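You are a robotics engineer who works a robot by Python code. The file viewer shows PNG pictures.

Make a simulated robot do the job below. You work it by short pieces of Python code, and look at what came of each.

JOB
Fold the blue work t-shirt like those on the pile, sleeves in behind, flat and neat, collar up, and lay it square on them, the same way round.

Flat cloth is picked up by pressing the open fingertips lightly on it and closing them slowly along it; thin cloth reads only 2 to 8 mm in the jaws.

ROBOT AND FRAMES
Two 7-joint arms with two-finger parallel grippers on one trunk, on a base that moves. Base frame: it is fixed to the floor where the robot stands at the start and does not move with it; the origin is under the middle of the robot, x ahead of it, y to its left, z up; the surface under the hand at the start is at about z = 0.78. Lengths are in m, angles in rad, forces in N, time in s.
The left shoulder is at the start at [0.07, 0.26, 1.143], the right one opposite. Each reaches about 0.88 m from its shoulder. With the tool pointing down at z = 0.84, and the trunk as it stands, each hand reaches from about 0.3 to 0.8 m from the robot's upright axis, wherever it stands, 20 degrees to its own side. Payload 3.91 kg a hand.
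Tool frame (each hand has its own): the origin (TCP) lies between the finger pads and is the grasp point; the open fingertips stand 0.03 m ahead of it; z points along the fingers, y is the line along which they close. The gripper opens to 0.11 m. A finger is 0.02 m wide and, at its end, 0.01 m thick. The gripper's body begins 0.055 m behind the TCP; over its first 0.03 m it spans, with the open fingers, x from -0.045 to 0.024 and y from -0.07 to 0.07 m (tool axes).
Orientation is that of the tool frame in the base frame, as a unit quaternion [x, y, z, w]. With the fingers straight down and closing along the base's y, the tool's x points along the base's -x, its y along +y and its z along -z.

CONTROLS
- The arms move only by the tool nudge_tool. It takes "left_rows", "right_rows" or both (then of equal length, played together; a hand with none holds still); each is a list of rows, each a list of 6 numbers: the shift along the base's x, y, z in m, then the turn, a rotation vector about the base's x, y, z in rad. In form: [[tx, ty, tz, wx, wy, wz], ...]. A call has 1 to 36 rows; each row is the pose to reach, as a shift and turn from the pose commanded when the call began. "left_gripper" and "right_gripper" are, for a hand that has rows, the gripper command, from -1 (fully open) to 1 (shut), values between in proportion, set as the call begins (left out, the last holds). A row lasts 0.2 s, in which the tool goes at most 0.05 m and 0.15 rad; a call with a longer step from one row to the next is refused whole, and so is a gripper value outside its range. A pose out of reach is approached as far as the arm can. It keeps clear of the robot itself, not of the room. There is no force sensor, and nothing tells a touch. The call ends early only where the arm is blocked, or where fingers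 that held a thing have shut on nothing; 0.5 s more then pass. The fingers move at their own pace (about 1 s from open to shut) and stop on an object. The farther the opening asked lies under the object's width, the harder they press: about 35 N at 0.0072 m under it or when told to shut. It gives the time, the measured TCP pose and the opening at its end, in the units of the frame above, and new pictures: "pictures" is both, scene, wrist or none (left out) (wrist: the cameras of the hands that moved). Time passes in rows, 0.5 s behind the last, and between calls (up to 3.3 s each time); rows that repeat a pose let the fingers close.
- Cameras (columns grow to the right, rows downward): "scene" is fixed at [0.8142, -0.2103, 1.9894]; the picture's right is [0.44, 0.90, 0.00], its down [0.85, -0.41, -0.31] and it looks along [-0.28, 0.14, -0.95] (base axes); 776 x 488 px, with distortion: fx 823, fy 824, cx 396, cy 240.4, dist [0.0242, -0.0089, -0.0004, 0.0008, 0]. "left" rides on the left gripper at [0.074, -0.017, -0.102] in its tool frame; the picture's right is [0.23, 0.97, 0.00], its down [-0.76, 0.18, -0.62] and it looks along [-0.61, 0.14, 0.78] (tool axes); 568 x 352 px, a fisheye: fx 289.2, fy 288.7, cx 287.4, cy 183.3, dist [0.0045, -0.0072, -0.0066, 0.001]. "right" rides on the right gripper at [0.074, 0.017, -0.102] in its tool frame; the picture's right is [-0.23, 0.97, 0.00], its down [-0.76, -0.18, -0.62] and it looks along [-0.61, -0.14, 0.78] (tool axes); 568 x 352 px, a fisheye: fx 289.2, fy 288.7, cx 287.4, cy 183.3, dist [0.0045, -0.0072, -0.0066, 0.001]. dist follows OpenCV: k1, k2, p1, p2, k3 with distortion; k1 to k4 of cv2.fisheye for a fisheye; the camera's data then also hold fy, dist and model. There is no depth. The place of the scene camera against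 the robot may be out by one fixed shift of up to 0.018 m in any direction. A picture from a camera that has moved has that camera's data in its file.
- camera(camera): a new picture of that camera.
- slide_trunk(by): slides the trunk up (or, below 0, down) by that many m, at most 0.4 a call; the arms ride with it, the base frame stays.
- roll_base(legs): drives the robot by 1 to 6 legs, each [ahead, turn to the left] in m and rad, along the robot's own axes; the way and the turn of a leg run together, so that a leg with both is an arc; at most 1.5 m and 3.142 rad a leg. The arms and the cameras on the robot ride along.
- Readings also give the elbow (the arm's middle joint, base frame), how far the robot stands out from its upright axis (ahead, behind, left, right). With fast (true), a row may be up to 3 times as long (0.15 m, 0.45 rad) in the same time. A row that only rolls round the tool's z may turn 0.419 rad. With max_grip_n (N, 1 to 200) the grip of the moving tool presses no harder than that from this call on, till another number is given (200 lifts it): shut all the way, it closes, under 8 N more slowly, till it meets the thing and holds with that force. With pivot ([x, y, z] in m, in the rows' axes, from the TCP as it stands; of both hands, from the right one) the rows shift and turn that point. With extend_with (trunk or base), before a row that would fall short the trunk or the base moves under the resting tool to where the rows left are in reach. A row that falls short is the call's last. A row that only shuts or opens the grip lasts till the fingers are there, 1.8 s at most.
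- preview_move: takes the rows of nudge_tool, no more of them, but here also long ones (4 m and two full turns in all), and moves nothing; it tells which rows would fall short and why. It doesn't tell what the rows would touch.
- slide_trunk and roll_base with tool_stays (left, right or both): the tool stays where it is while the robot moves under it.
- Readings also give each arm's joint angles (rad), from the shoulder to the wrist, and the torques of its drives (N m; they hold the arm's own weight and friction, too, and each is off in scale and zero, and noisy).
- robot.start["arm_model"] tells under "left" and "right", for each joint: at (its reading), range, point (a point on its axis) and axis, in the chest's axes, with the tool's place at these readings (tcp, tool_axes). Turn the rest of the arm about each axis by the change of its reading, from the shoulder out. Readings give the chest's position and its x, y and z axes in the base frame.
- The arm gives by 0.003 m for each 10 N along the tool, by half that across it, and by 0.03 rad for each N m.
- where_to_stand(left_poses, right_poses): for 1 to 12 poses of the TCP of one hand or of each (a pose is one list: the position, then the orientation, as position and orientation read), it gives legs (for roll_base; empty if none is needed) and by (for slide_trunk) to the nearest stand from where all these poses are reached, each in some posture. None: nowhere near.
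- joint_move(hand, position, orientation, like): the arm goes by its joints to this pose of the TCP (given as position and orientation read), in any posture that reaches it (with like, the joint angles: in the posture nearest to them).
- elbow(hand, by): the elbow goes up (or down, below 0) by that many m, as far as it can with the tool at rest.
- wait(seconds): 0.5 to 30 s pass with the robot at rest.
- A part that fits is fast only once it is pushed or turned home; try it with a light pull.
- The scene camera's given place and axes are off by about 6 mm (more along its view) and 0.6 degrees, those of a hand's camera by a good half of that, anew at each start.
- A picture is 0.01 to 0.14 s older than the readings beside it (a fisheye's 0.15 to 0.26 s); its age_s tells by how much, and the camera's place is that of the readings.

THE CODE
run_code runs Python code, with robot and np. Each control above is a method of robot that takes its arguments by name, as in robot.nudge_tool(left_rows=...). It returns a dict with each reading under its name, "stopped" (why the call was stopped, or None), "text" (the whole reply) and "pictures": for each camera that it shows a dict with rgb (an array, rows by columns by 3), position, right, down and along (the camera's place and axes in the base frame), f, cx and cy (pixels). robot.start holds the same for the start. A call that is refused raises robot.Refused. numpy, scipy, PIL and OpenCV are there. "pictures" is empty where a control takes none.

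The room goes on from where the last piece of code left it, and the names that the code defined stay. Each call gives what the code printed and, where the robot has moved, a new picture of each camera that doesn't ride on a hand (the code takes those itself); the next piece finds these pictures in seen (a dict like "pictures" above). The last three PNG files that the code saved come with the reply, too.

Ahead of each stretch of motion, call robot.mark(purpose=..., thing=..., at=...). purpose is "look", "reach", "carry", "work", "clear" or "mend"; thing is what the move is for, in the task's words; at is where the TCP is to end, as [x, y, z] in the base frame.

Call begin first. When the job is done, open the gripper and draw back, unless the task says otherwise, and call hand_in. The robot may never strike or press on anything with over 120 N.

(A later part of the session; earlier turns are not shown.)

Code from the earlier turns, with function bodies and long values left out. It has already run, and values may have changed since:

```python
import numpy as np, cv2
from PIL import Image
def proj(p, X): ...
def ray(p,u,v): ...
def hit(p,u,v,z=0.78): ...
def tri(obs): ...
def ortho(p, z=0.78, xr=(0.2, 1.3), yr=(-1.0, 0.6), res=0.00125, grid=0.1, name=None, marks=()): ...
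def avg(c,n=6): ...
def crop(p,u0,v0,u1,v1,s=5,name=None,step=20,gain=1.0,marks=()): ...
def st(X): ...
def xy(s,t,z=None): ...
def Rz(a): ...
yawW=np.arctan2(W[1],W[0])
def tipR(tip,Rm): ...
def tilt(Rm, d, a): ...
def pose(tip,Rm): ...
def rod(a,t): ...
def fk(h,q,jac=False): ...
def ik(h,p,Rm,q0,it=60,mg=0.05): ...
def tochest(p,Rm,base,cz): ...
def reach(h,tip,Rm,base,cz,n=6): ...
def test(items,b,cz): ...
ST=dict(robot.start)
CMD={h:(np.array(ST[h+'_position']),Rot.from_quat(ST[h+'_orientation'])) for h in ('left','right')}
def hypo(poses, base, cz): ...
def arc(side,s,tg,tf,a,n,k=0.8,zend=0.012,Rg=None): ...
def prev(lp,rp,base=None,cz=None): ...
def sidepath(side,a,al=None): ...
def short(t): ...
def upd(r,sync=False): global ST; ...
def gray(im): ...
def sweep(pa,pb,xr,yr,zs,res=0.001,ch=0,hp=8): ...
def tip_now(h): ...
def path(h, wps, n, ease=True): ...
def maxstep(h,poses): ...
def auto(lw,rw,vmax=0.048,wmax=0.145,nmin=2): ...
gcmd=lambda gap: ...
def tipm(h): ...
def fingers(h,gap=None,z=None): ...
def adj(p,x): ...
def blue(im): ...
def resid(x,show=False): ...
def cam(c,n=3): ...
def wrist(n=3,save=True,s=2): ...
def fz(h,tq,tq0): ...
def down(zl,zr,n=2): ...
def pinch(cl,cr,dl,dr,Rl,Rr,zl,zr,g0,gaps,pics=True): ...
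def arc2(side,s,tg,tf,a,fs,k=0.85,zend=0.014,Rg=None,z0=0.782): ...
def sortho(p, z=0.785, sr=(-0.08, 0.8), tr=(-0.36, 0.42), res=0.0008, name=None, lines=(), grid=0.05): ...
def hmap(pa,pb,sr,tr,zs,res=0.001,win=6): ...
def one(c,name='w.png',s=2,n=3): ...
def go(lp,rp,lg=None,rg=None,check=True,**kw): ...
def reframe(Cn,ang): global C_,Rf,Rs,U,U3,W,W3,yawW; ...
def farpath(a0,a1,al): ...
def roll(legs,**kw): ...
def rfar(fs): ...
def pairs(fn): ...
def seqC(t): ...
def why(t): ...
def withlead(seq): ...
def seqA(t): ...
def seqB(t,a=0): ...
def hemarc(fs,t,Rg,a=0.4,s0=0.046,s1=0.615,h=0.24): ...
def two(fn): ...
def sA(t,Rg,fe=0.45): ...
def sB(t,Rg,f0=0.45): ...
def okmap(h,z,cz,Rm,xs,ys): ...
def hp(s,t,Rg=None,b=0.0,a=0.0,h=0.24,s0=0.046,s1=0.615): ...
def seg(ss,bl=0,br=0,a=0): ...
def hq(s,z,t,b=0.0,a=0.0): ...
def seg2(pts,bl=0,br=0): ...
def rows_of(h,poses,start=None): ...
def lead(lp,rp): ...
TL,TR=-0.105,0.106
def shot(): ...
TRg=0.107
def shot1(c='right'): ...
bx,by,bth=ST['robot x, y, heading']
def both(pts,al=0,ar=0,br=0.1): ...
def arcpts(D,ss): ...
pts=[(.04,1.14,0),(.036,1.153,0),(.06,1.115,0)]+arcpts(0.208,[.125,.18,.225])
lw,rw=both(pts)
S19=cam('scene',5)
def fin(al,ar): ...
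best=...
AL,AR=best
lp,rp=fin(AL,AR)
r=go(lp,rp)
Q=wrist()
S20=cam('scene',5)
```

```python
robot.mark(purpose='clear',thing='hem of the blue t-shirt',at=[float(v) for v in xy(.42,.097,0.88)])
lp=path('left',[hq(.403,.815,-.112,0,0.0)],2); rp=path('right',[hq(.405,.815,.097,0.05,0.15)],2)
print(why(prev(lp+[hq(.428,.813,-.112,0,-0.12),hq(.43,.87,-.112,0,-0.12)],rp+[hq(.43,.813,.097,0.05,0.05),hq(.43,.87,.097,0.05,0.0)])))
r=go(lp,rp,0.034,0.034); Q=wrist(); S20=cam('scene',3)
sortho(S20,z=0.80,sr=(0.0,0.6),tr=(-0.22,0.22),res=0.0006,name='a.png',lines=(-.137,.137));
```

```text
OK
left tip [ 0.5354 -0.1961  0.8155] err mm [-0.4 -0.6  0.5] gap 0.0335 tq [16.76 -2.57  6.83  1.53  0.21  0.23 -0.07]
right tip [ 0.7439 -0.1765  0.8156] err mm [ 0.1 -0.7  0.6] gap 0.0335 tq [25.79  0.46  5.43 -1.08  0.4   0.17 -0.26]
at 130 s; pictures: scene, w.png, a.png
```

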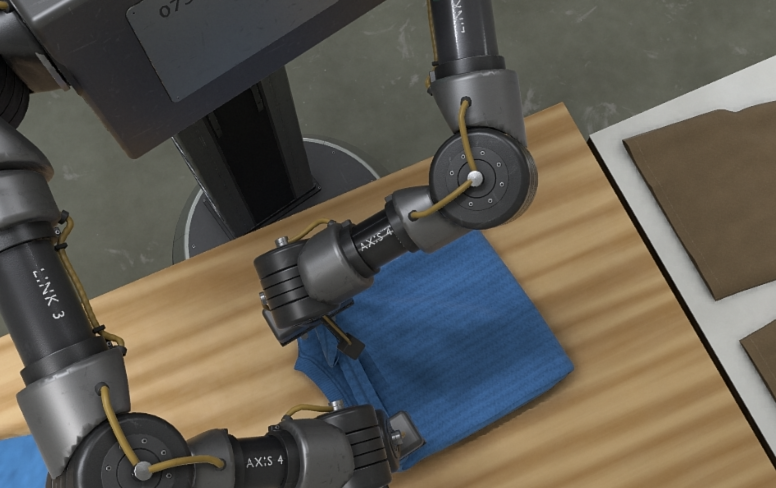

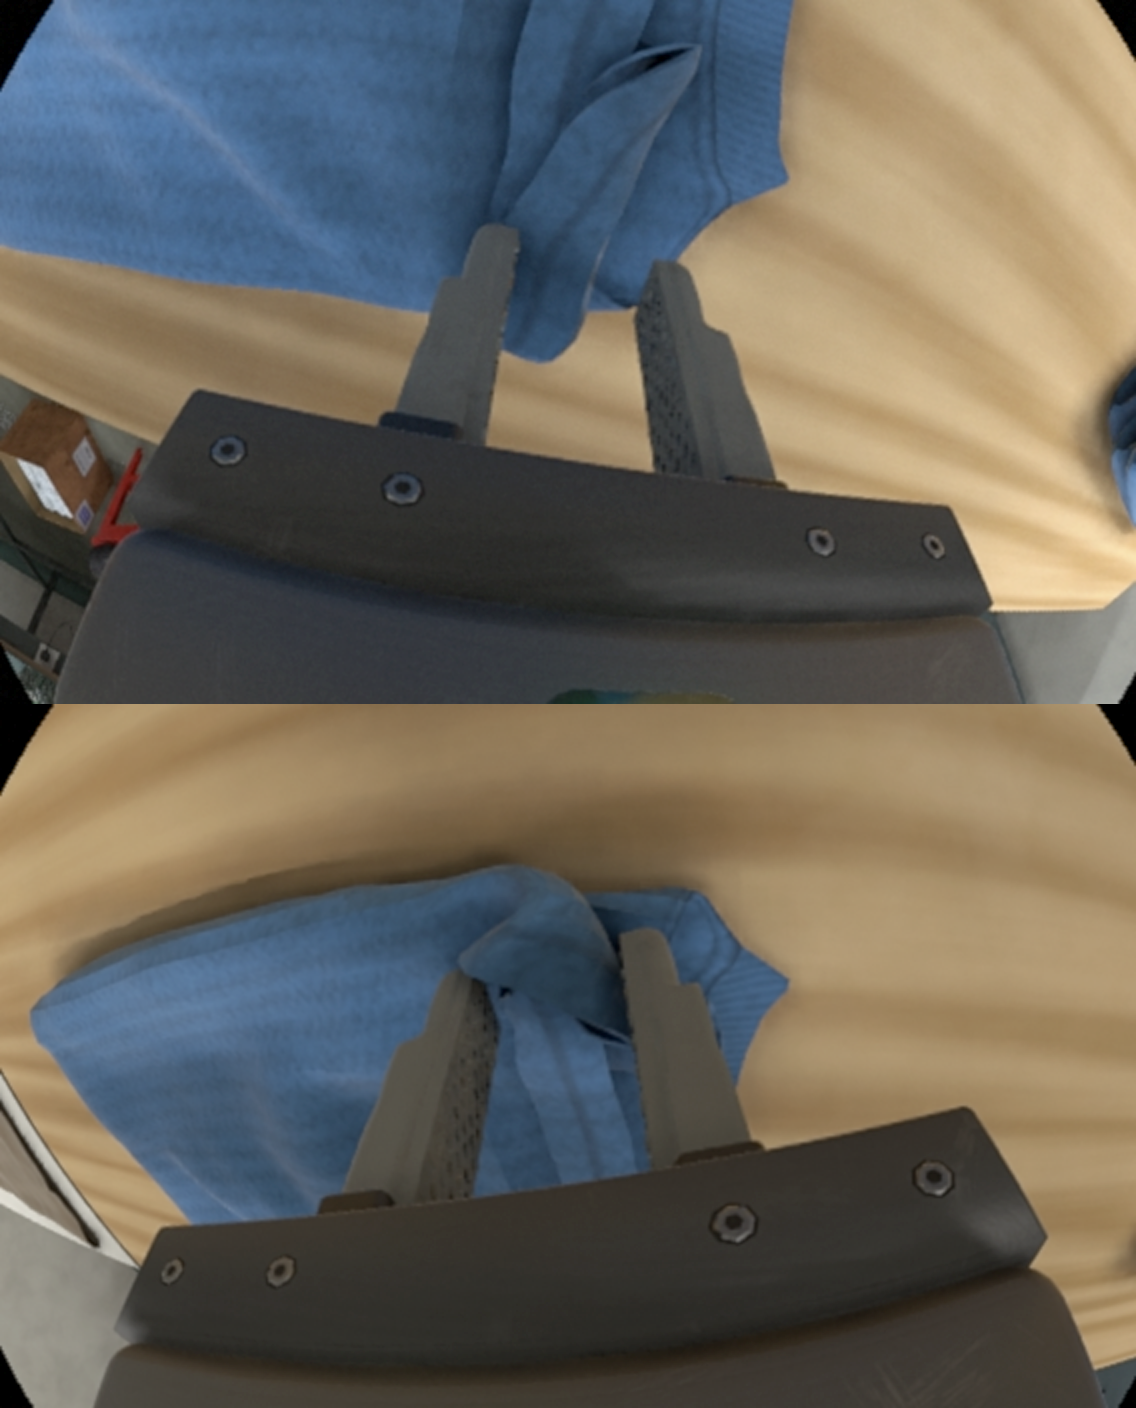

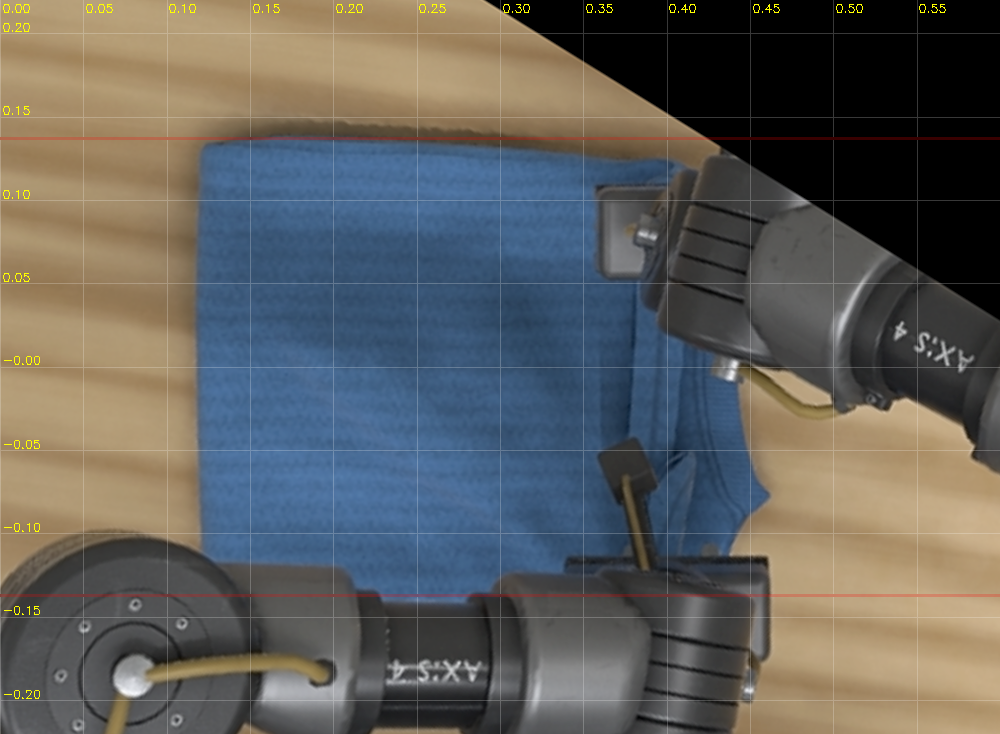

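```python
lp=path('left',[hq(.428,.8125,-.112,0,-0.12)],3); rp=path('right',[hq(.433,.813,.097,0.05,0.03)],3)
r=go(lp,rp); Q=wrist(); S20=cam('scene',3)
sortho(S20,z=0.80,sr=(0.0,0.6),tr=(-0.22,0.22),res=0.0006,name='a.png',lines=(-.137,.137));
```

```text
left tip [ 0.5386 -0.2203  0.8129] err mm [0.3 0.1 0.4] gap 0.0335 tq [17.54 -3.63  7.31  1.63  0.42  0.2  -0.07]
right tip [ 0.7472 -0.2037  0.8131] err mm [ 0.5 -0.   0.1] gap 0.0335 tq [26.42  1.83  5.17 -1.41  0.32  0.24 -0.2 ]
at 131 s; pictures: scene, w.png, a.png
```

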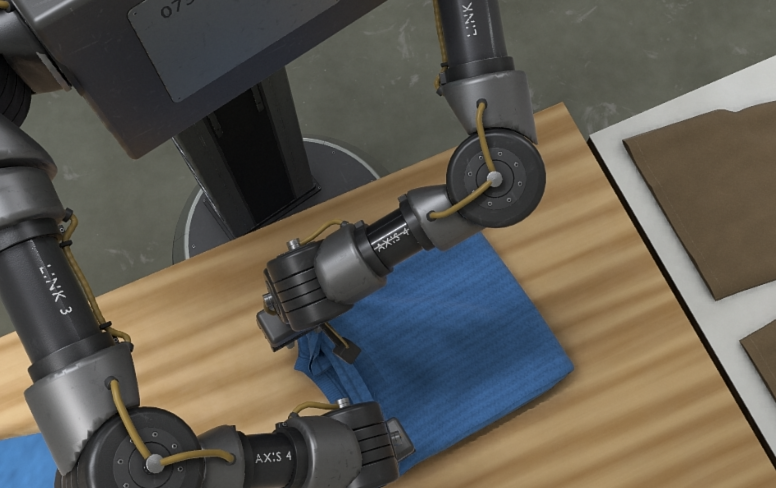

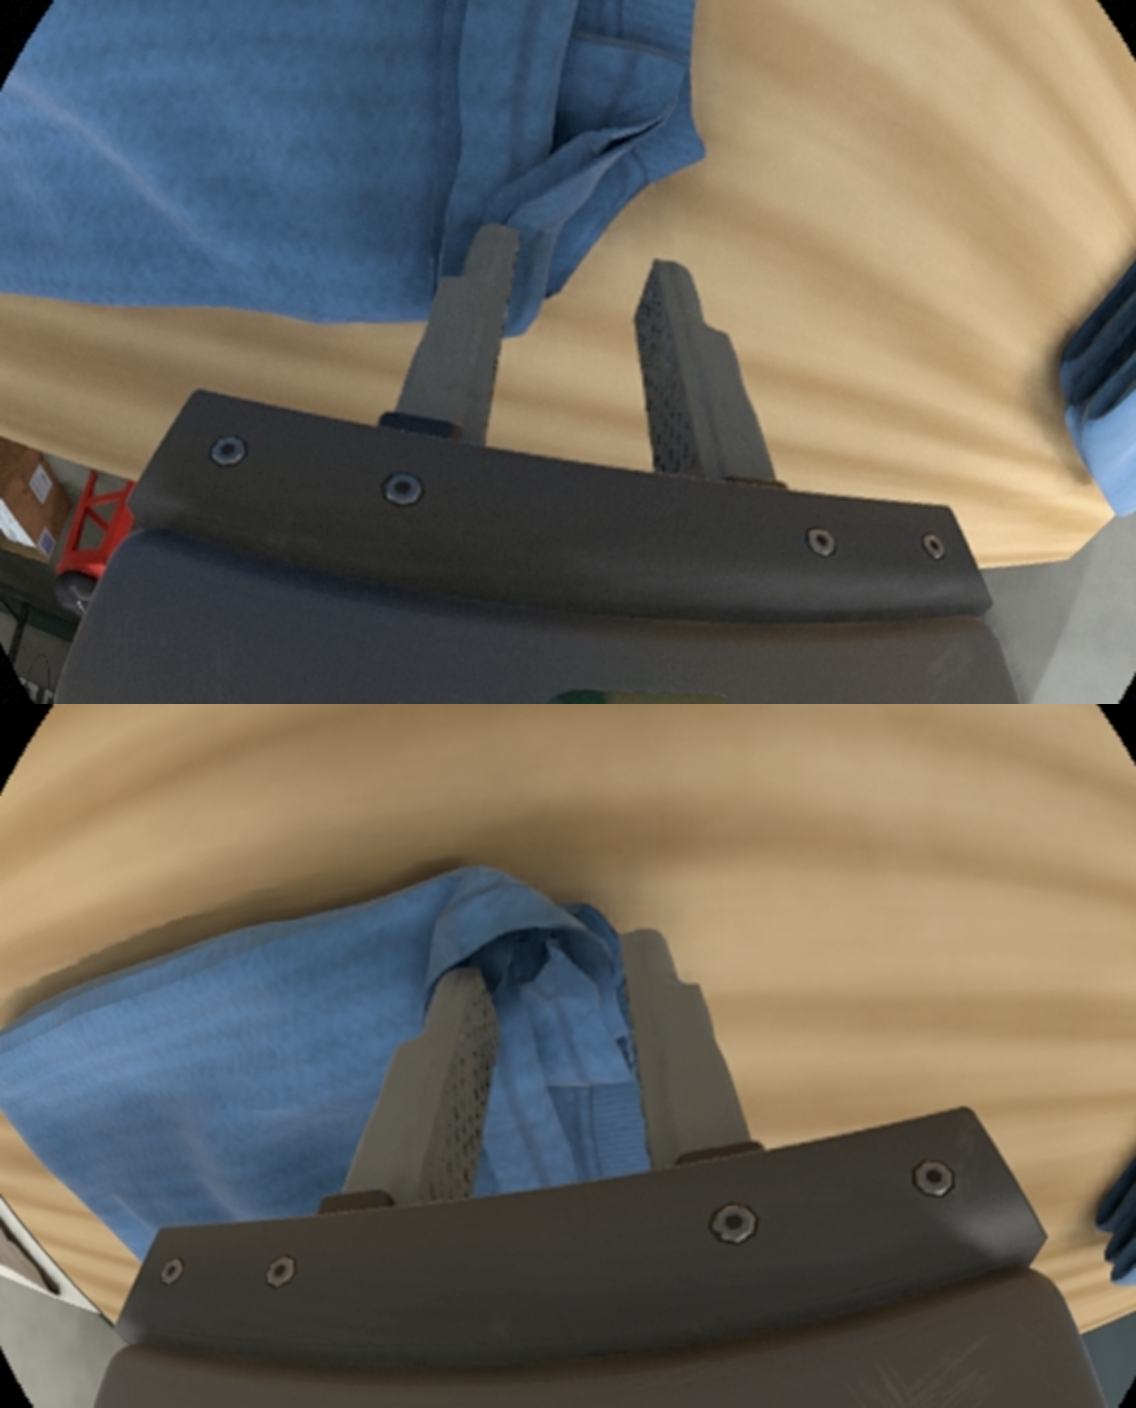

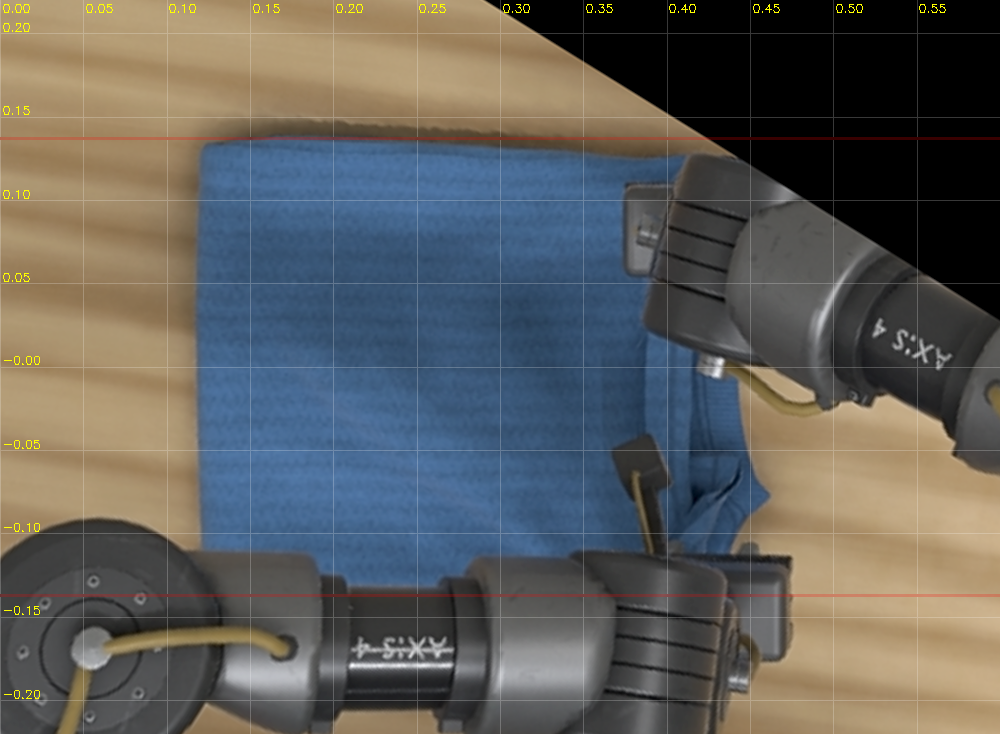

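```python
robot.mark(purpose='clear',thing='hem of the blue t-shirt',at=[float(v) for v in xy(.38,.097,0.92)])
lp,rp=auto([hq(.432,.83,-.112,0,-0.13),hq(.425,.865,-.11,0,-0.1),hq(.38,.895,-.10,0,0)],[hq(.440,.83,.094,0.05,0.02),hq(.435,.865,.094,0.05,0),hq(.385,.895,.10,0.05,0)],vmax=0.03)
r=go(lp,rp); Q21=wrist(); S21=cam('scene',6)
sortho(S21,z=0.80,sr=(0.0,0.6),tr=(-0.22,0.22),res=0.0006,name='a.png',lines=(-.137,.137))
bx,by,bth=ST['robot x, y, heading']
pk=[(.12,.85,-0.1),(.122,.785,-0.15),(.14,.785,-0.15),(.2,.93,0),(.27,1.08,0),(.3,1.2,0)]
for th in (22,26,30,34,38):
    print(th,why(prev([hq(s,z,-.097,0,a) for s,z,a in pk],[hq(s,z,.097,0.0,a) for s,z,a in pk],(bx,by,np.radians(th)),1.323)))
```

```text
left tip [ 0.5456 -0.1711  0.8946] err mm [ 0.3  0.3 -0.4] gap 0.0335 tq [17.74 -0.65  7.13  0.79  0.08  0.33 -0.1 ]
right tip [ 0.7449 -0.1559  0.8949] err mm [ 0.2 -0.2 -0.1] gap 0.0335 tq [25.82  1.62  5.85 -1.69  0.2   0.1  -0.15]
22 r:1,2,3,4(joint 2 at its end (1  0.025)
26 r:2,3(joint 2, 3 at its end  0.061)
30 r:2(the arm would meet the 0.015)
34 OK
38 l:6(the arm would meet the 0.071)
at 133 s; pictures: scene, w.png, a.png
```

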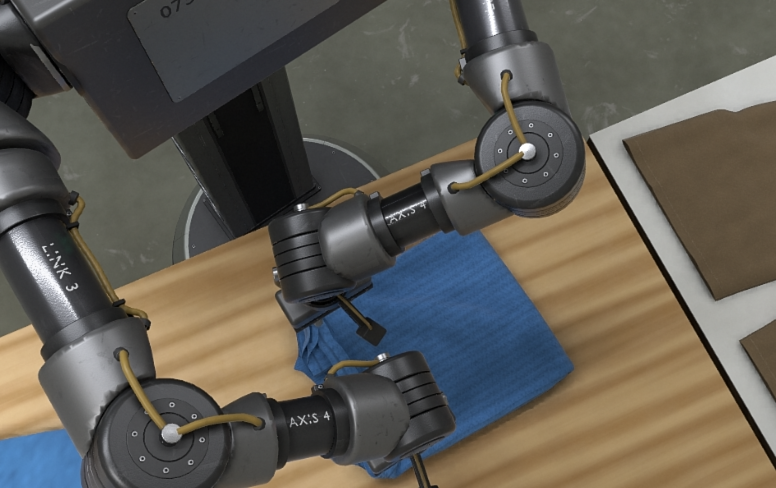

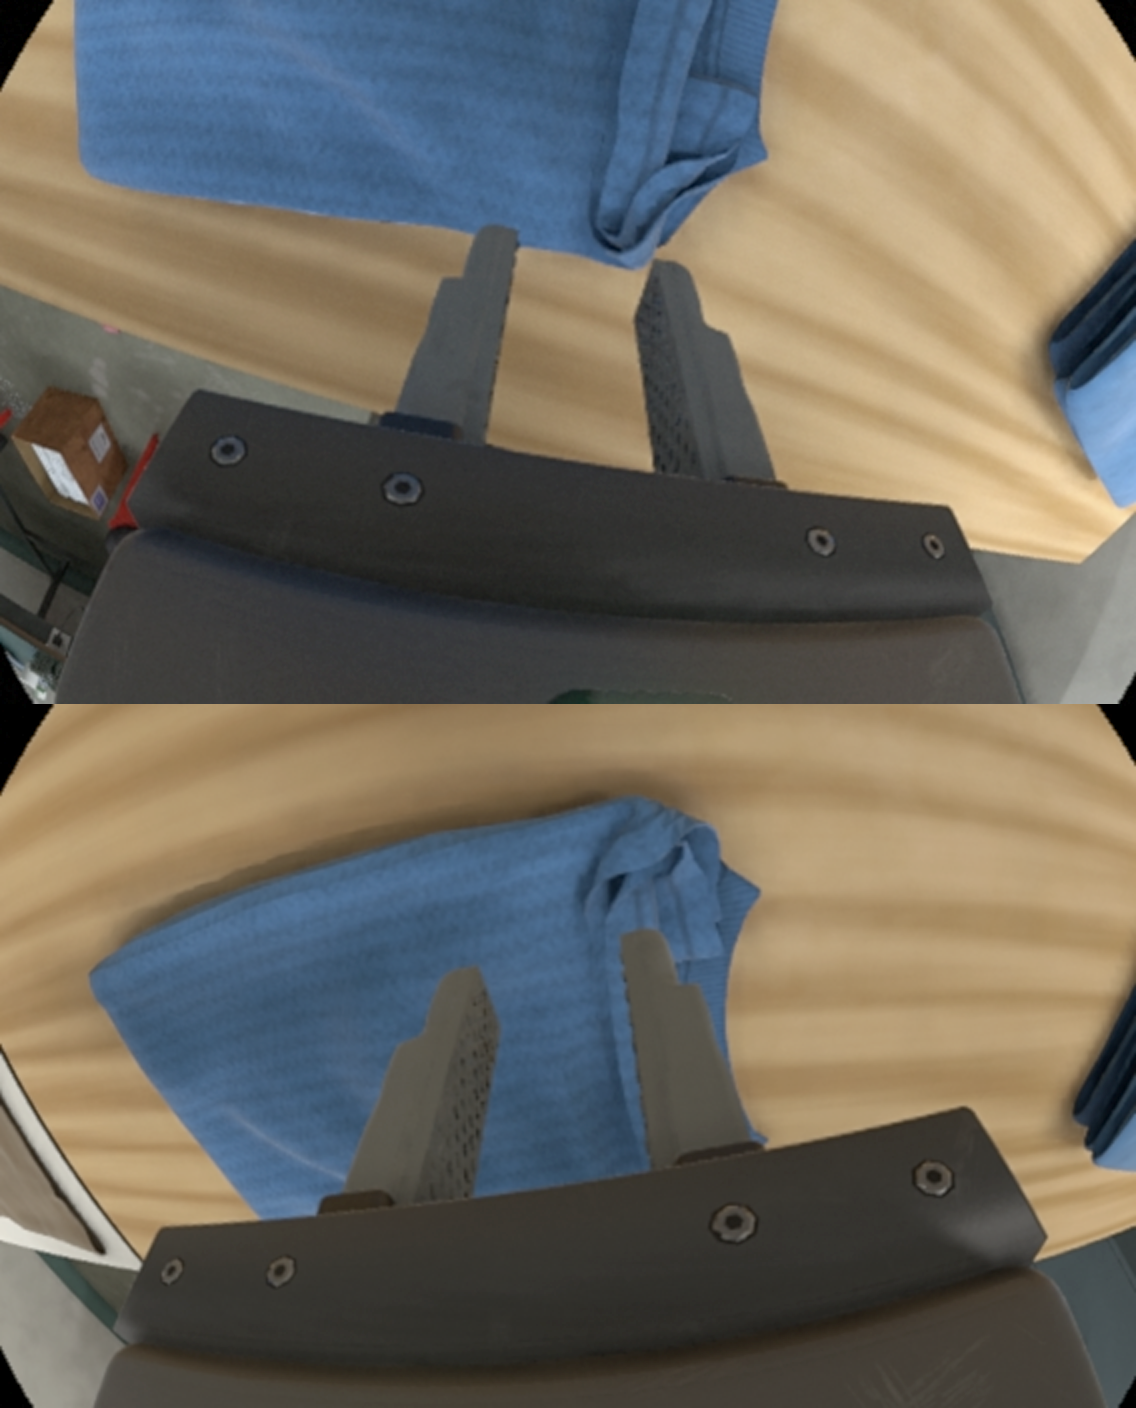

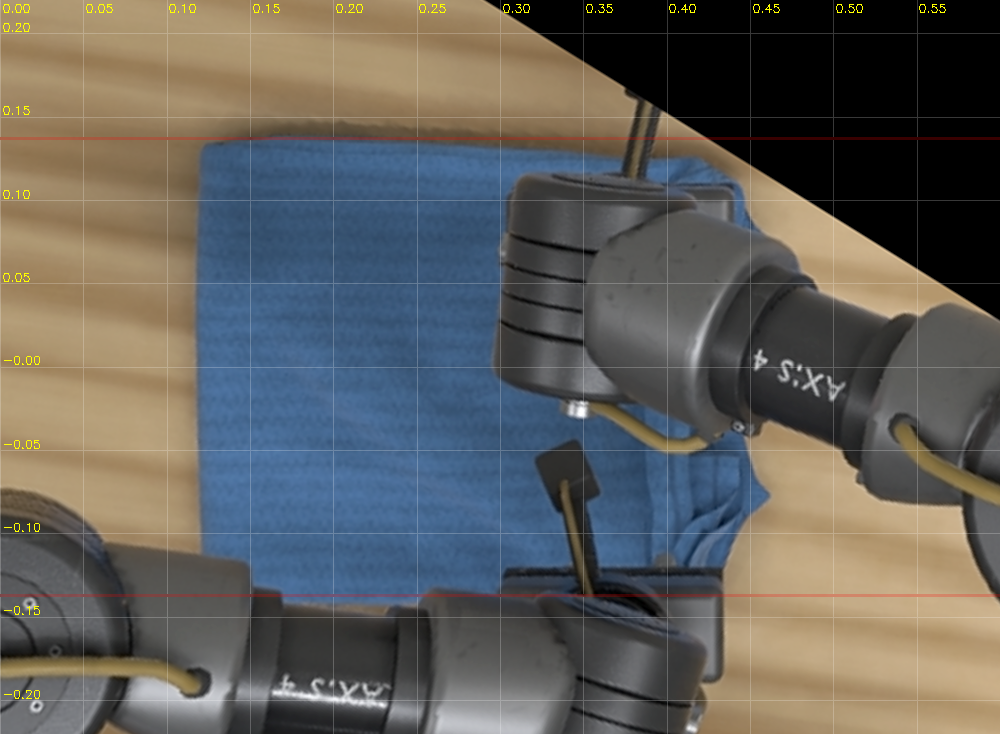

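```python
S0=cam('scene',3)
Image.fromarray(cv2.resize(S0['rgb'],None,fx=1.6,fy=1.6,interpolation=cv2.INTER_CUBIC)).save('s.png')
sortho(S0,0.79,(0.0,0.6),(-0.25,0.25),0.0006,'so.png')
Q=wrist()
print(ST['text'])
```

```text
clock: 132.9
left_position: [0.5455, -0.1712, 0.9246]
left_orientation: [0.999, 0.052, 0.001, -0.001]
left_finger_gap: 0.0335
left_joint angles: [1.424, -0.281, -1.913, 1.693, -1.29, -0.178, 0.319]
left_joint torques: [17.74, -0.65, 7.13, 0.79, 0.08, 0.33, -0.1]
left_elbow: [0.587, 0.048, 1.26]
right_position: [0.7435, -0.156, 0.9249]
right_orientation: [0.998, 0.052, 0.024, 0.0]
right_finger_gap: 0.0335
right_joint angles: [1.567, 0.152, -2.087, 1.501, -1.049, -0.019, -0.131]
right_joint torques: [25.82, 1.62, 5.85, -1.69, 0.2, 0.1, -0.15]
right_elbow: [0.692, -0.358, 1.3059]
left joints allow a turn about the tool's z of: [3.316, -2.618]
right joints allow a turn about the tool's z of: [3.316, -2.967]
trunk travel left (down, up): [-0.833, 0.107]
robot x, y, heading: [0.1937, -0.1584, 0.19]
stands out: [0.63, 0.28, 0.33, 0.37]
chest position: [0.198, -0.1558, 1.3227]
chest axes: [[0.9826, 0.1859, -0.0002], [-0.1859, 0.9826, 0.0002], [0.0002, -0.0002, 1.0]]
at 133 s; pictures: s.png, so.png, w.png
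```

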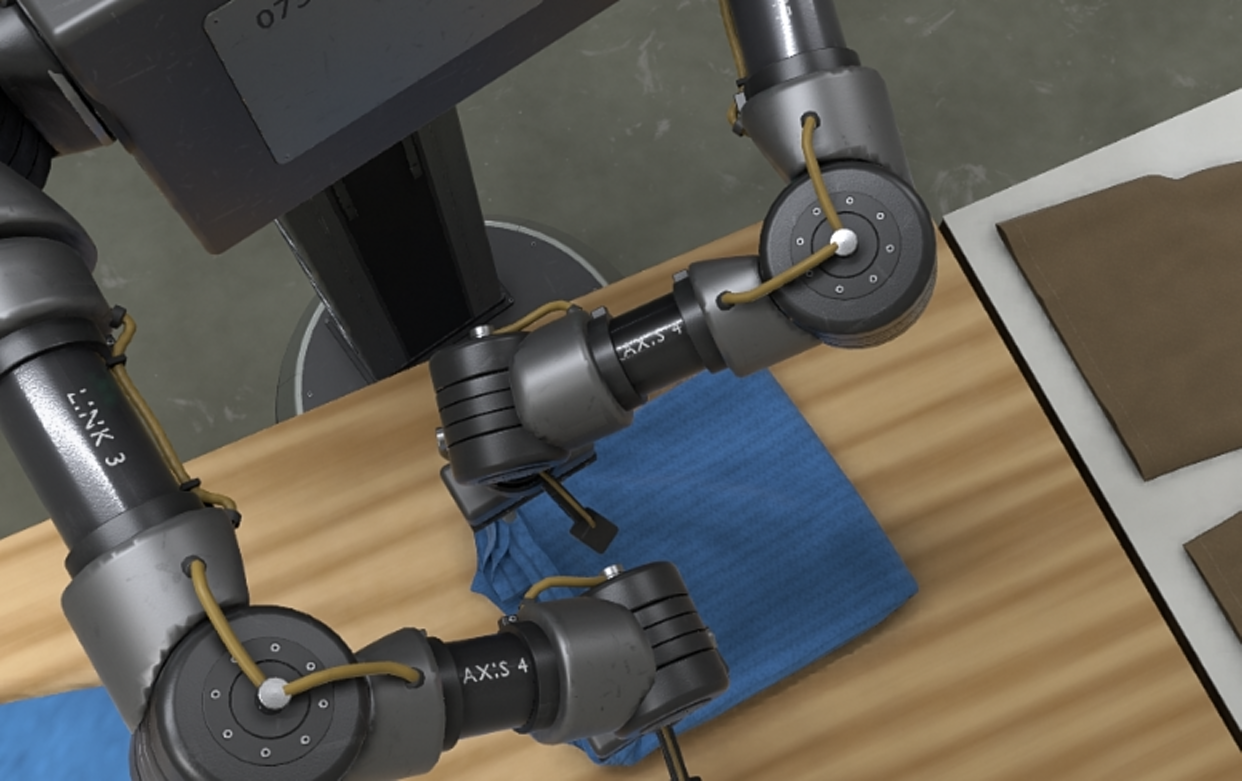

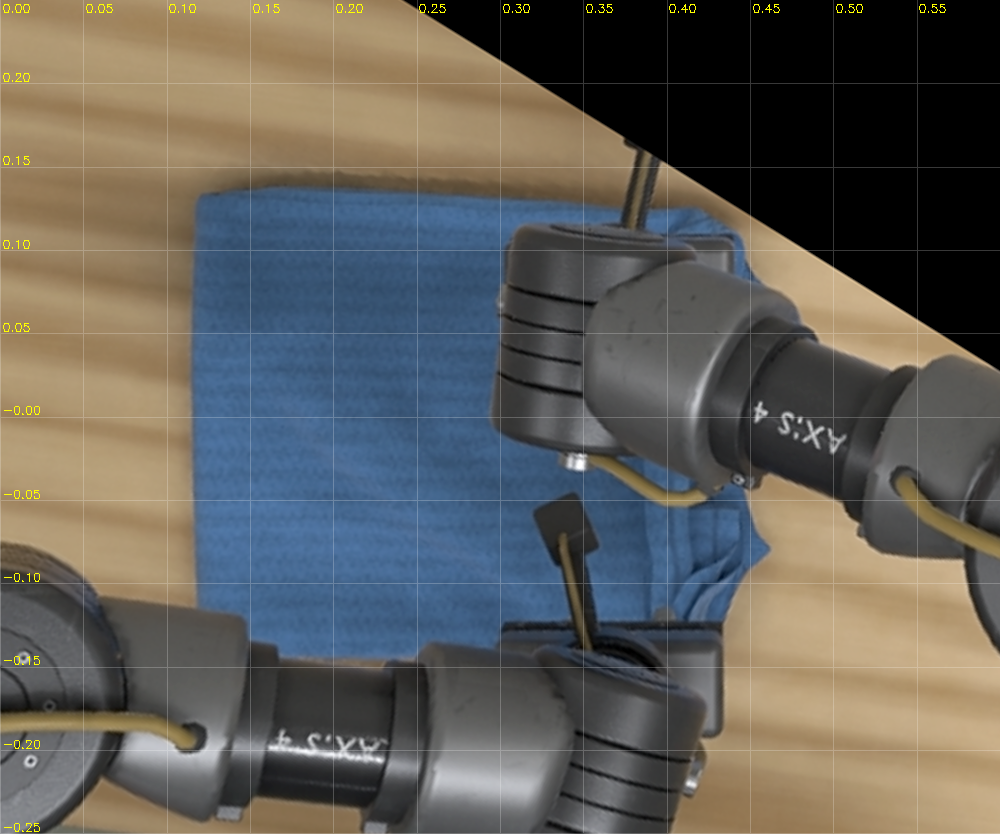

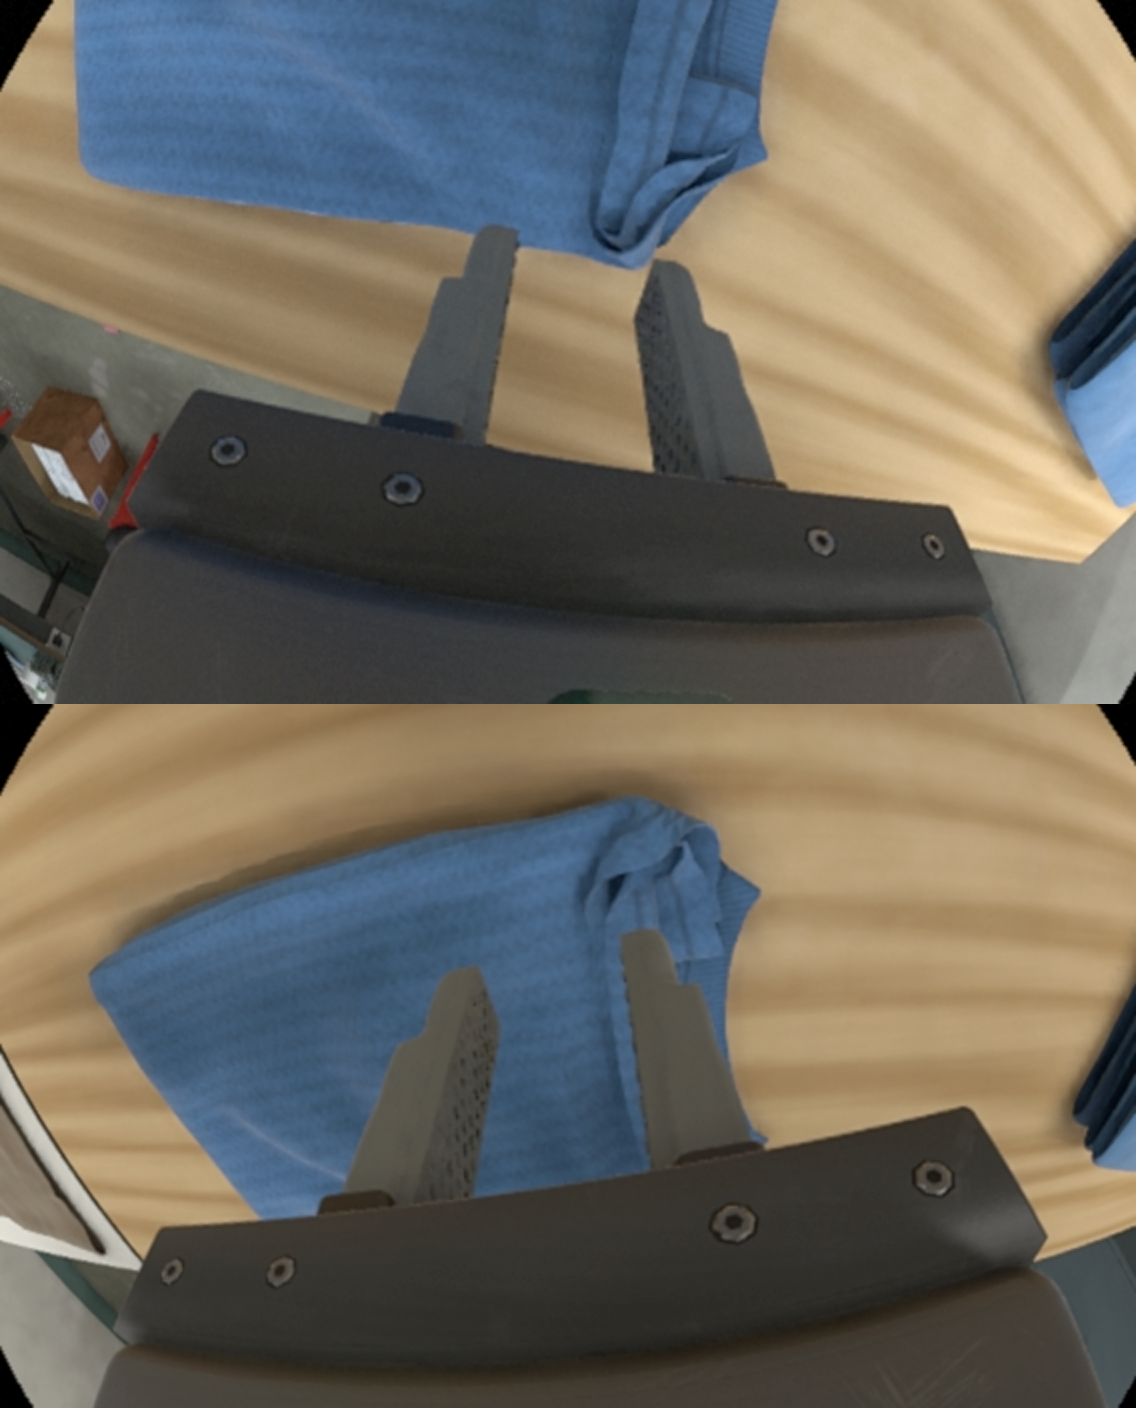

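```python
def pinchpose(s_in,g,al,t,zin,b=0.0):
    # s_in, zin: lowest edge of the inner finger; al: lean of the fingers toward +s
    return hq(s_in-g/2*np.cos(al),zin-g/2*np.sin(al),t,b,-al)
def pkpath(t,b=0.0):
    return [pinchpose(0.154,0.05,0.17,t,0.84,b),pinchpose(0.154,0.05,0.17,t,0.789,b),pinchpose(0.154,0.03,0.25,t,0.789,b),pinchpose(0.154,0.012,0.42,t,0.789,b),
            hq(0.17,0.85,t,b,-0.42),hq(0.21,0.95,t,b,-0.25),hq(0.27,1.08,t,0,-0.1),hq(0.3,1.2,t,0,0)]
bx,by,bh=ST['robot x, y, heading']
for hd in (28,31,34,37,40):
  for bb in (0,0.12):
    print(hd,bb,why(prev(pkpath(-0.097),pkpath(0.097,bb),(bx,by,np.radians(hd)),1.3227)))
```

```text
28 0 r:2,3,4,5(joint 2, 3 at its end  0.049)
28 0.12 r:2,3,4,5(joint 2, 3 at its end  0.019)
31 0 r:2,3,4,5(the arm would meet the 0.012)
31 0.12 r:3,4,5(the arm would meet the 0.005)
34 0 r:4,5(joint 3 at its end (1  0.006)
34 0.12 r:4,5(the arm would meet the 0.003)
37 0 l:8(the arm would meet the 0.031);r:4,5(joint 3 at its end (1  0.003)
37 0.12 l:8(the arm would meet the 0.031);r:4(joint 3 at its end (1  0.001)
40 0 l:8(the arm would meet the 0.062);r:4(joint 3 at its end (1  0.002)
40 0.12 l:8(the arm would meet the 0.062)
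at 133 s; pictures: scene
```

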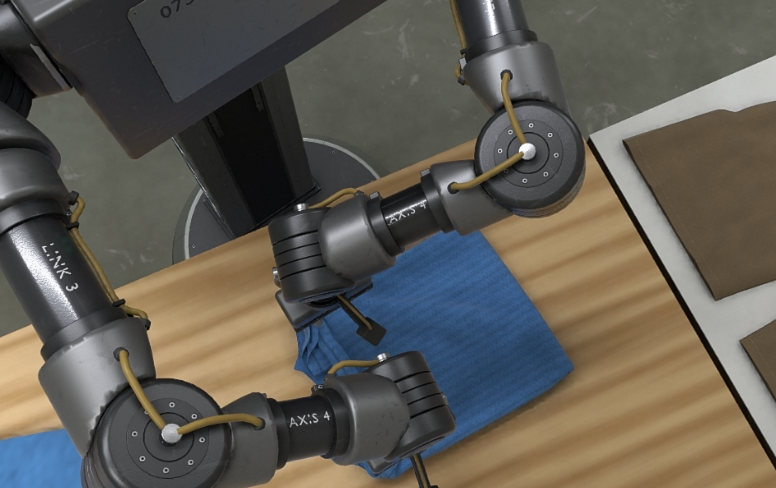

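```python
p0=robot.start['pictures']
print(p0.keys())
a=ortho(p0['scene'],0.0,(-0.7,0.6),(-1.1,0.7),0.003,0.2)
b=ortho(Q['left'],0.0,(-0.7,0.6),(-1.1,0.7),0.003,0.2)
c=ortho(Q['right'],0.0,(-0.7,0.6),(-1.1,0.7),0.003,0.2)
d=ortho(p0['right'],0.0,(-0.7,0.6),(-1.1,0.7),0.003,0.2) if 'right' in p0 else a*0
Image.fromarray(np.vstack([np.hstack([a,b]),np.hstack([c,d])])).save('f.png')
def pkpath(t,b=0.0,se=0.22):
    return [pinchpose(0.154,0.05,0.17,t,0.84,b),pinchpose(0.154,0.05,0.17,t,0.789,b),pinchpose(0.154,0.03,0.25,t,0.789,b),pinchpose(0.154,0.012,0.42,t,0.789,b),
            hq(0.17,0.85,t,b,-0.42),hq(0.2,0.95,t,b,-0.25),hq(se,1.08,t,0,-0.1),hq(se,1.2,t,0,0)]
for hd in (40,43,46,50):
  for bb in (0,0.08):
    print(hd,bb,why(prev(pkpath(-0.097),pkpath(0.097,bb),(bx,by,np.radians(hd)),1.3227)))
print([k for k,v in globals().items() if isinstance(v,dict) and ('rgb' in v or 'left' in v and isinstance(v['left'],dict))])
```

```text
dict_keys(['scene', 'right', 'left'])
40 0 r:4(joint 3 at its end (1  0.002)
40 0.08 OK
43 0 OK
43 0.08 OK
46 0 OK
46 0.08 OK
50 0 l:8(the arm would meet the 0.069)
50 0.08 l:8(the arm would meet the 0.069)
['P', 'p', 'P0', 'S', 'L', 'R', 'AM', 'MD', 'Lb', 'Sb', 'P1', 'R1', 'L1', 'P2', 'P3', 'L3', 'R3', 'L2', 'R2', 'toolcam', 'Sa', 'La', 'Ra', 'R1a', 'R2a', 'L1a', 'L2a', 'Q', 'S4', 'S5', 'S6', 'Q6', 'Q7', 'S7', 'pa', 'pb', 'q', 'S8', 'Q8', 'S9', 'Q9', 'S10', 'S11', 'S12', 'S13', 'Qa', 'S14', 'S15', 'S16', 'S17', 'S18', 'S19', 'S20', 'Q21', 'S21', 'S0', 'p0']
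at 133 s; pictures: scene, f.png
```

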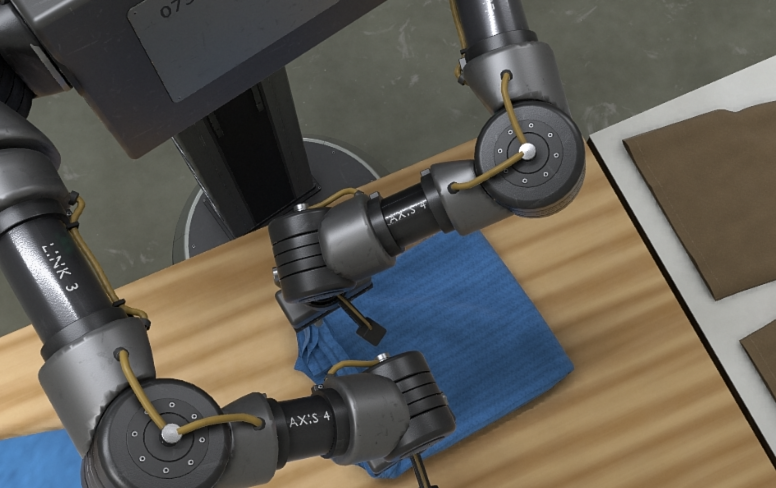

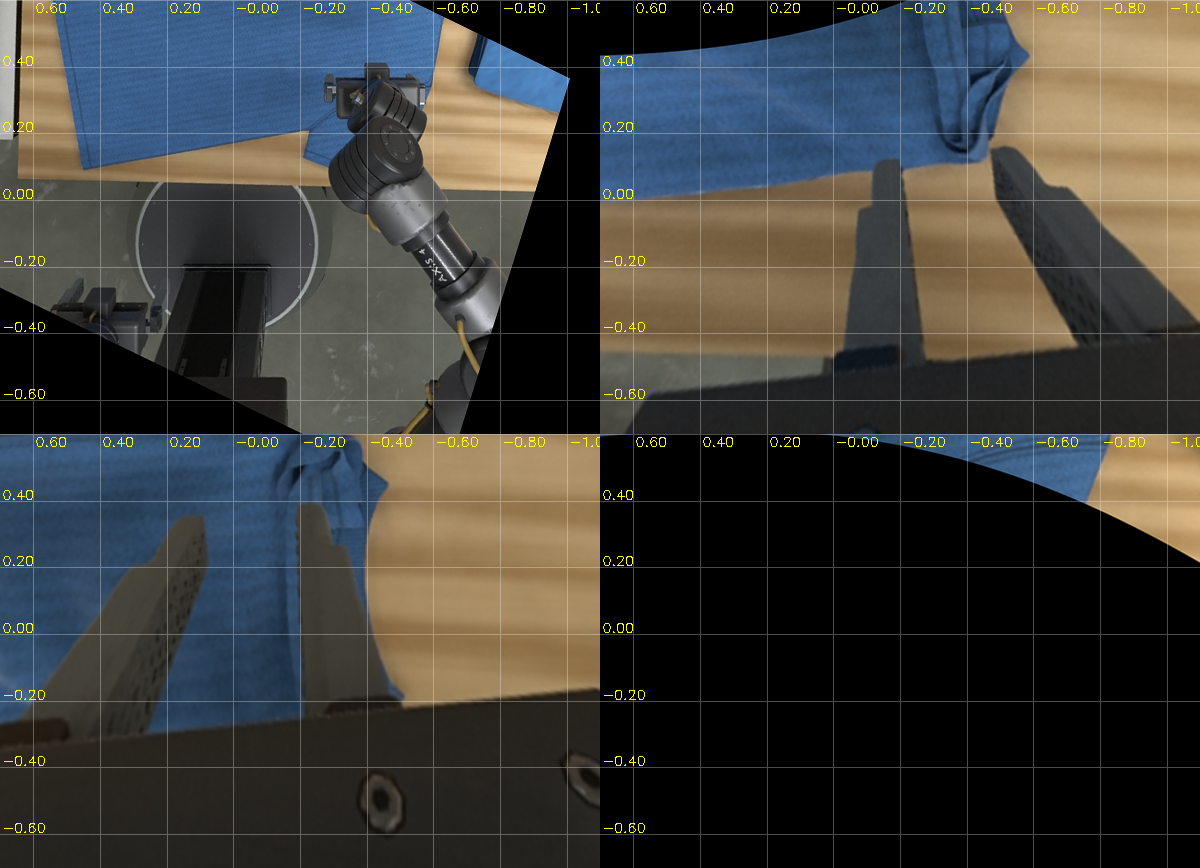

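```python
Pc=np.array([0.660,-0.668]); psi=np.radians(-15.0)
def pframe():
    return np.array([np.cos(psi),np.sin(psi),0]),np.array([-np.sin(psi),np.cos(psi),0])
def pxy(p,q,z):
    A,B=pframe(); return np.array([Pc[0],Pc[1],z])+p*A+q*B
def pst(X):
    A,B=pframe(); d=np.array([X[0]-Pc[0],X[1]-Pc[1],0]); return np.array([d@A,d@B])
def pq(p,z,q,lean=0.0,b=0.0):
    # lean: fingers toward +p
    Rm=hq(0,0,0,b,lean)[1]
    return (pxy(p,q,z),Rz(psi-(yawW+np.pi/2))*Rm)
print(pq(0,1,0,0.6)[1].apply([0,0,1]),pq(0,1,0,0.6)[1].apply([1,0,0]))
def laypath(q,l0=0.3,l1=0.9):
    return [pq(0.10,1.22,q,l0),pq(0.21,1.20,q,l0),pq(0.12,1.13,q,l0+0.1),pq(0.0,1.03,q,(l0+l1)/2),pq(-0.1,0.92,q,l1-0.1),pq(-0.16,0.855,q,l1),pq(-0.21,0.87,q,l1),pq(-0.21,1.0,q,l1-0.3)]
for base in [(0.25,-0.436,-35),(0.2,-0.45,-30),(0.15,-0.45,-25),(0.2,-0.5,-20),(0.15,-0.5,-18),(0.2,-0.4,-35),(0.15,-0.4,-30),(0.2,-0.35,-40)]:
  for cz in (1.3227,):
    print(base,cz,why(prev(laypath(0.097),laypath(-0.097),(base[0],base[1],np.radians(base[2])),cz)))
```

```text
[ 0.5454 -0.1462 -0.8253] [-0.2588 -0.9659  0.    ]
(0.25, -0.436, -35) 1.3227 l:5,6,7,8(joint 2, 5 at its end  0.111);r:5,6,7,8(joint 3, 5 at its end  0.037)
(0.2, -0.45, -30) 1.3227 l:5,6,7,8(joint 2, 5 at its end  0.077);r:5,6,7,8(joint 3, 5 at its end  0.019)
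(0.15, -0.45, -25) 1.3227 l:5,6,7,8(joint 2, 5 at its end  0.034);r:2,5,6,7,8(joint 3 at its end (1  0.025)
(0.2, -0.5, -20) 1.3227 l:5,6,7,8(joint 2, 5 at its end  0.081);r:5,6,7,8(the arm would meet the 0.085)
(0.15, -0.5, -18) 1.3227 l:5,6,7,8(joint 2, 5 at its end  0.037);r:5,6,7,8(the arm would meet the 0.063)
(0.2, -0.4, -35) 1.3227 l:5,6,7,8(joint 2, 5 at its end  0.065);r:2,8(joint 3 at its end (1  0.026)
(0.15, -0.4, -30) 1.3227 l:5,6,7,8(joint 2, 5 at its end  0.025);r:2,3,8(joint 3 at its end (1  0.055)
(0.2, -0.35, -40) 1.3227 l:5,6,7,8(joint 2, 5 at its end  0.049);r:2,3,8(joint 2, 3 at its end  0.062)
at 133 s; pictures: scene
```

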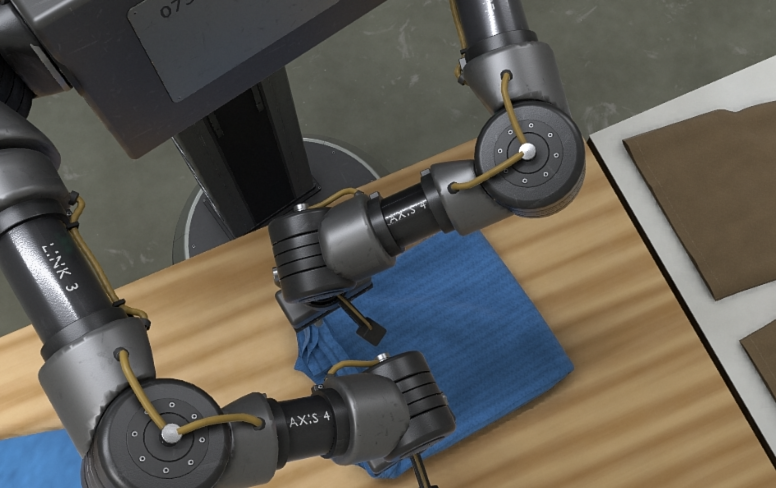

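```python
def laypath(q,l0=0.3,l1=0.9):
    return [pq(0.0,1.22,q,l0*0.7),pq(0.21,1.20,q,l0),pq(0.12,1.13,q,l0),pq(0.0,1.03,q,(l0+l1)/2),pq(-0.1,0.92,q,l1),pq(-0.16,0.855,q,l1),pq(-0.2,0.87,q,l1),pq(-0.19,0.98,q,l1-0.2)]
for base in [(0.1,-0.45,-22),(0.05,-0.45,-22),(0.05,-0.38,-28),(0.1,-0.38,-30),(0.08,-0.3,-35),(0.03,-0.32,-32),(0.15,-0.42,-28)]:
  for cz,l0,l1 in ((1.3227,0.8,0.8),(1.3227,0.7,0.6),(1.42,0.8,0.8)):
    print(base,cz,l0,l1,why(prev(laypath(0.097,l0,l1),laypath(-0.097,l0,l1),(base[0],base[1],np.radians(base[2])),cz)))
```

```text
(0.1, -0.45, -22) 1.3227 0.8 0.8 l:6,7,8(joint 2, 3, 5 at its e 0.067);r:6,7,8(the arm would meet the 0.035)
(0.1, -0.45, -22) 1.3227 0.7 0.6 OK
(0.1, -0.45, -22) 1.42 0.8 0.8 l:7,8(joint 3, 5 at its end  0.044)
(0.05, -0.45, -22) 1.3227 0.8 0.8 l:7,8(joint 3, 5 at its end  0.045)
(0.05, -0.45, -22) 1.3227 0.7 0.6 r:2(joint 3 at its end (1  0.012)
(0.05, -0.45, -22) 1.42 0.8 0.8 OK
(0.05, -0.38, -28) 1.3227 0.8 0.8 l:7(joint 2, 3, 5 at its e 0.021);r:2(joint 3 at its end (1  0.031)
(0.05, -0.38, -28) 1.3227 0.7 0.6 r:2,3(joint 3 at its end (1  0.057)
(0.05, -0.38, -28) 1.42 0.8 0.8 r:2(joint 3 at its end (1  0.029)
(0.1, -0.38, -30) 1.3227 0.8 0.8 l:6,7,8(joint 2, 3, 5 at its e 0.045);r:8(the arm can't take tha 0.083)
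(0.1, -0.38, -30) 1.3227 0.7 0.6 r:2(joint 3 at its end (1  0.005)
(0.1, -0.38, -30) 1.42 0.8 0.8 l:7,8(joint 3, 5 at its end  0.034)
(0.08, -0.3, -35) 1.3227 0.8 0.8 l:7,8(joint 2, 5 at its end  0.029);r:2,3(joint 3 at its end (1  0.057)
(0.08, -0.3, -35) 1.3227 0.7 0.6 r:2,3(joint 3 at its end (1  0.083)
(0.08, -0.3, -35) 1.42 0.8 0.8 r:2,3(joint 3 at its end (1  0.055)
(0.03, -0.32, -32) 1.3227 0.8 0.8 l:2(joint 3 at its end (1  0.012);r:2,3(joint 3 at its end (1  0.095)
(0.03, -0.32, -32) 1.3227 0.7 0.6 l:2(joint 3 at its end (1  0.04);r:2,3(joint 3 at its end (1  0.122)
(0.03, -0.32, -32) 1.42 0.8 0.8 l:2(joint 3 at its end (1  0.009);r:2,3(joint 3 at its end (1  0.091)
(0.15, -0.42, -28) 1.3227 0.8 0.8 l:5,6,7,8(joint 2, 5 at its end  0.049);r:6,7,8(joint 3, 5 at its end  0.033)
(0.15, -0.42, -28) 1.3227 0.7 0.6 l:6,7,8(joint 2, 5 at its end  0.009);r:7(the arm would meet the 0.007)
(0.15, -0.42, -28) 1.42 0.8 0.8 l:5,6,7,8(joint 3, 5 at its end  0.05);r:8(the arm would meet the 0.023)
at 133 s; pictures: scene
```

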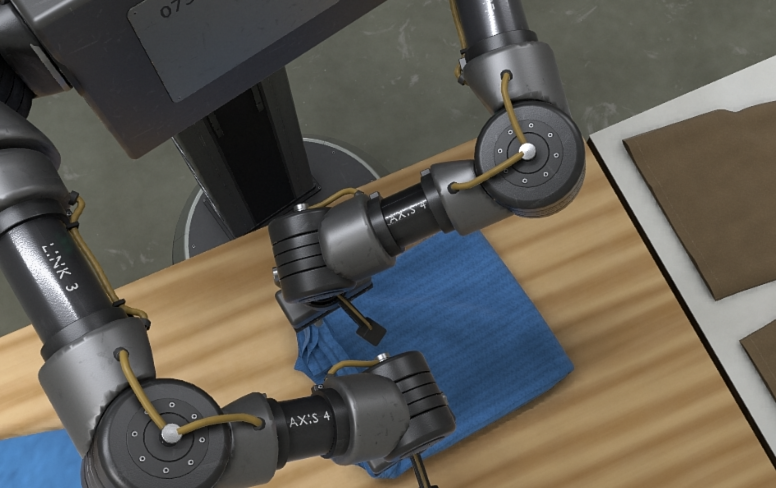

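```python
robot.mark(purpose='reach',thing='blue work t-shirt (fold end)',at=[float(v) for v in tipR(*pinchpose(0.154,0.05,0.17,0.097,0.789))])
roll([[0.0,float(np.radians(44)-ST['robot x, y, heading'][2])]])
lp,rp=auto([pinchpose(0.154,0.05,0.17,-0.100,0.835)],[pinchpose(0.154,0.05,0.17,0.097,0.835)])
print(len(lp),why(prev(lp,rp)))
go(lp,rp,0.05,0.05)
Q=wrist()
S1=cam('scene',2)
a=sortho(Q['left'],0.79,(0.05,0.25),(-0.17,0.05),0.0004,grid=0.02)
b=sortho(Q['right'],0.79,(0.05,0.25),(-0.05,0.17),0.0004,grid=0.02)
Image.fromarray(np.hstack([a,b])).save('o.png')
```

```text
base [0.2034, -0.1549, 0.764] stopped None tips [0.4978 0.0212 0.895 ] [0.6557 0.1438 0.895 ]
6 OK
left tip [0.5189 0.078  0.8308] err mm [-0.4  0.2 -0. ] gap 0.0495 tq [20.59 -0.88  7.09  1.13  0.39  0.31 -0.03]
right tip [0.7155 0.0999 0.8306] err mm [ 0.3  1.6 -0.1] gap 0.0495 tq [27.44  0.7   4.81 -2.84 -0.32  0.23 -0.22]
at 138 s; pictures: scene, w.png, o.png
```

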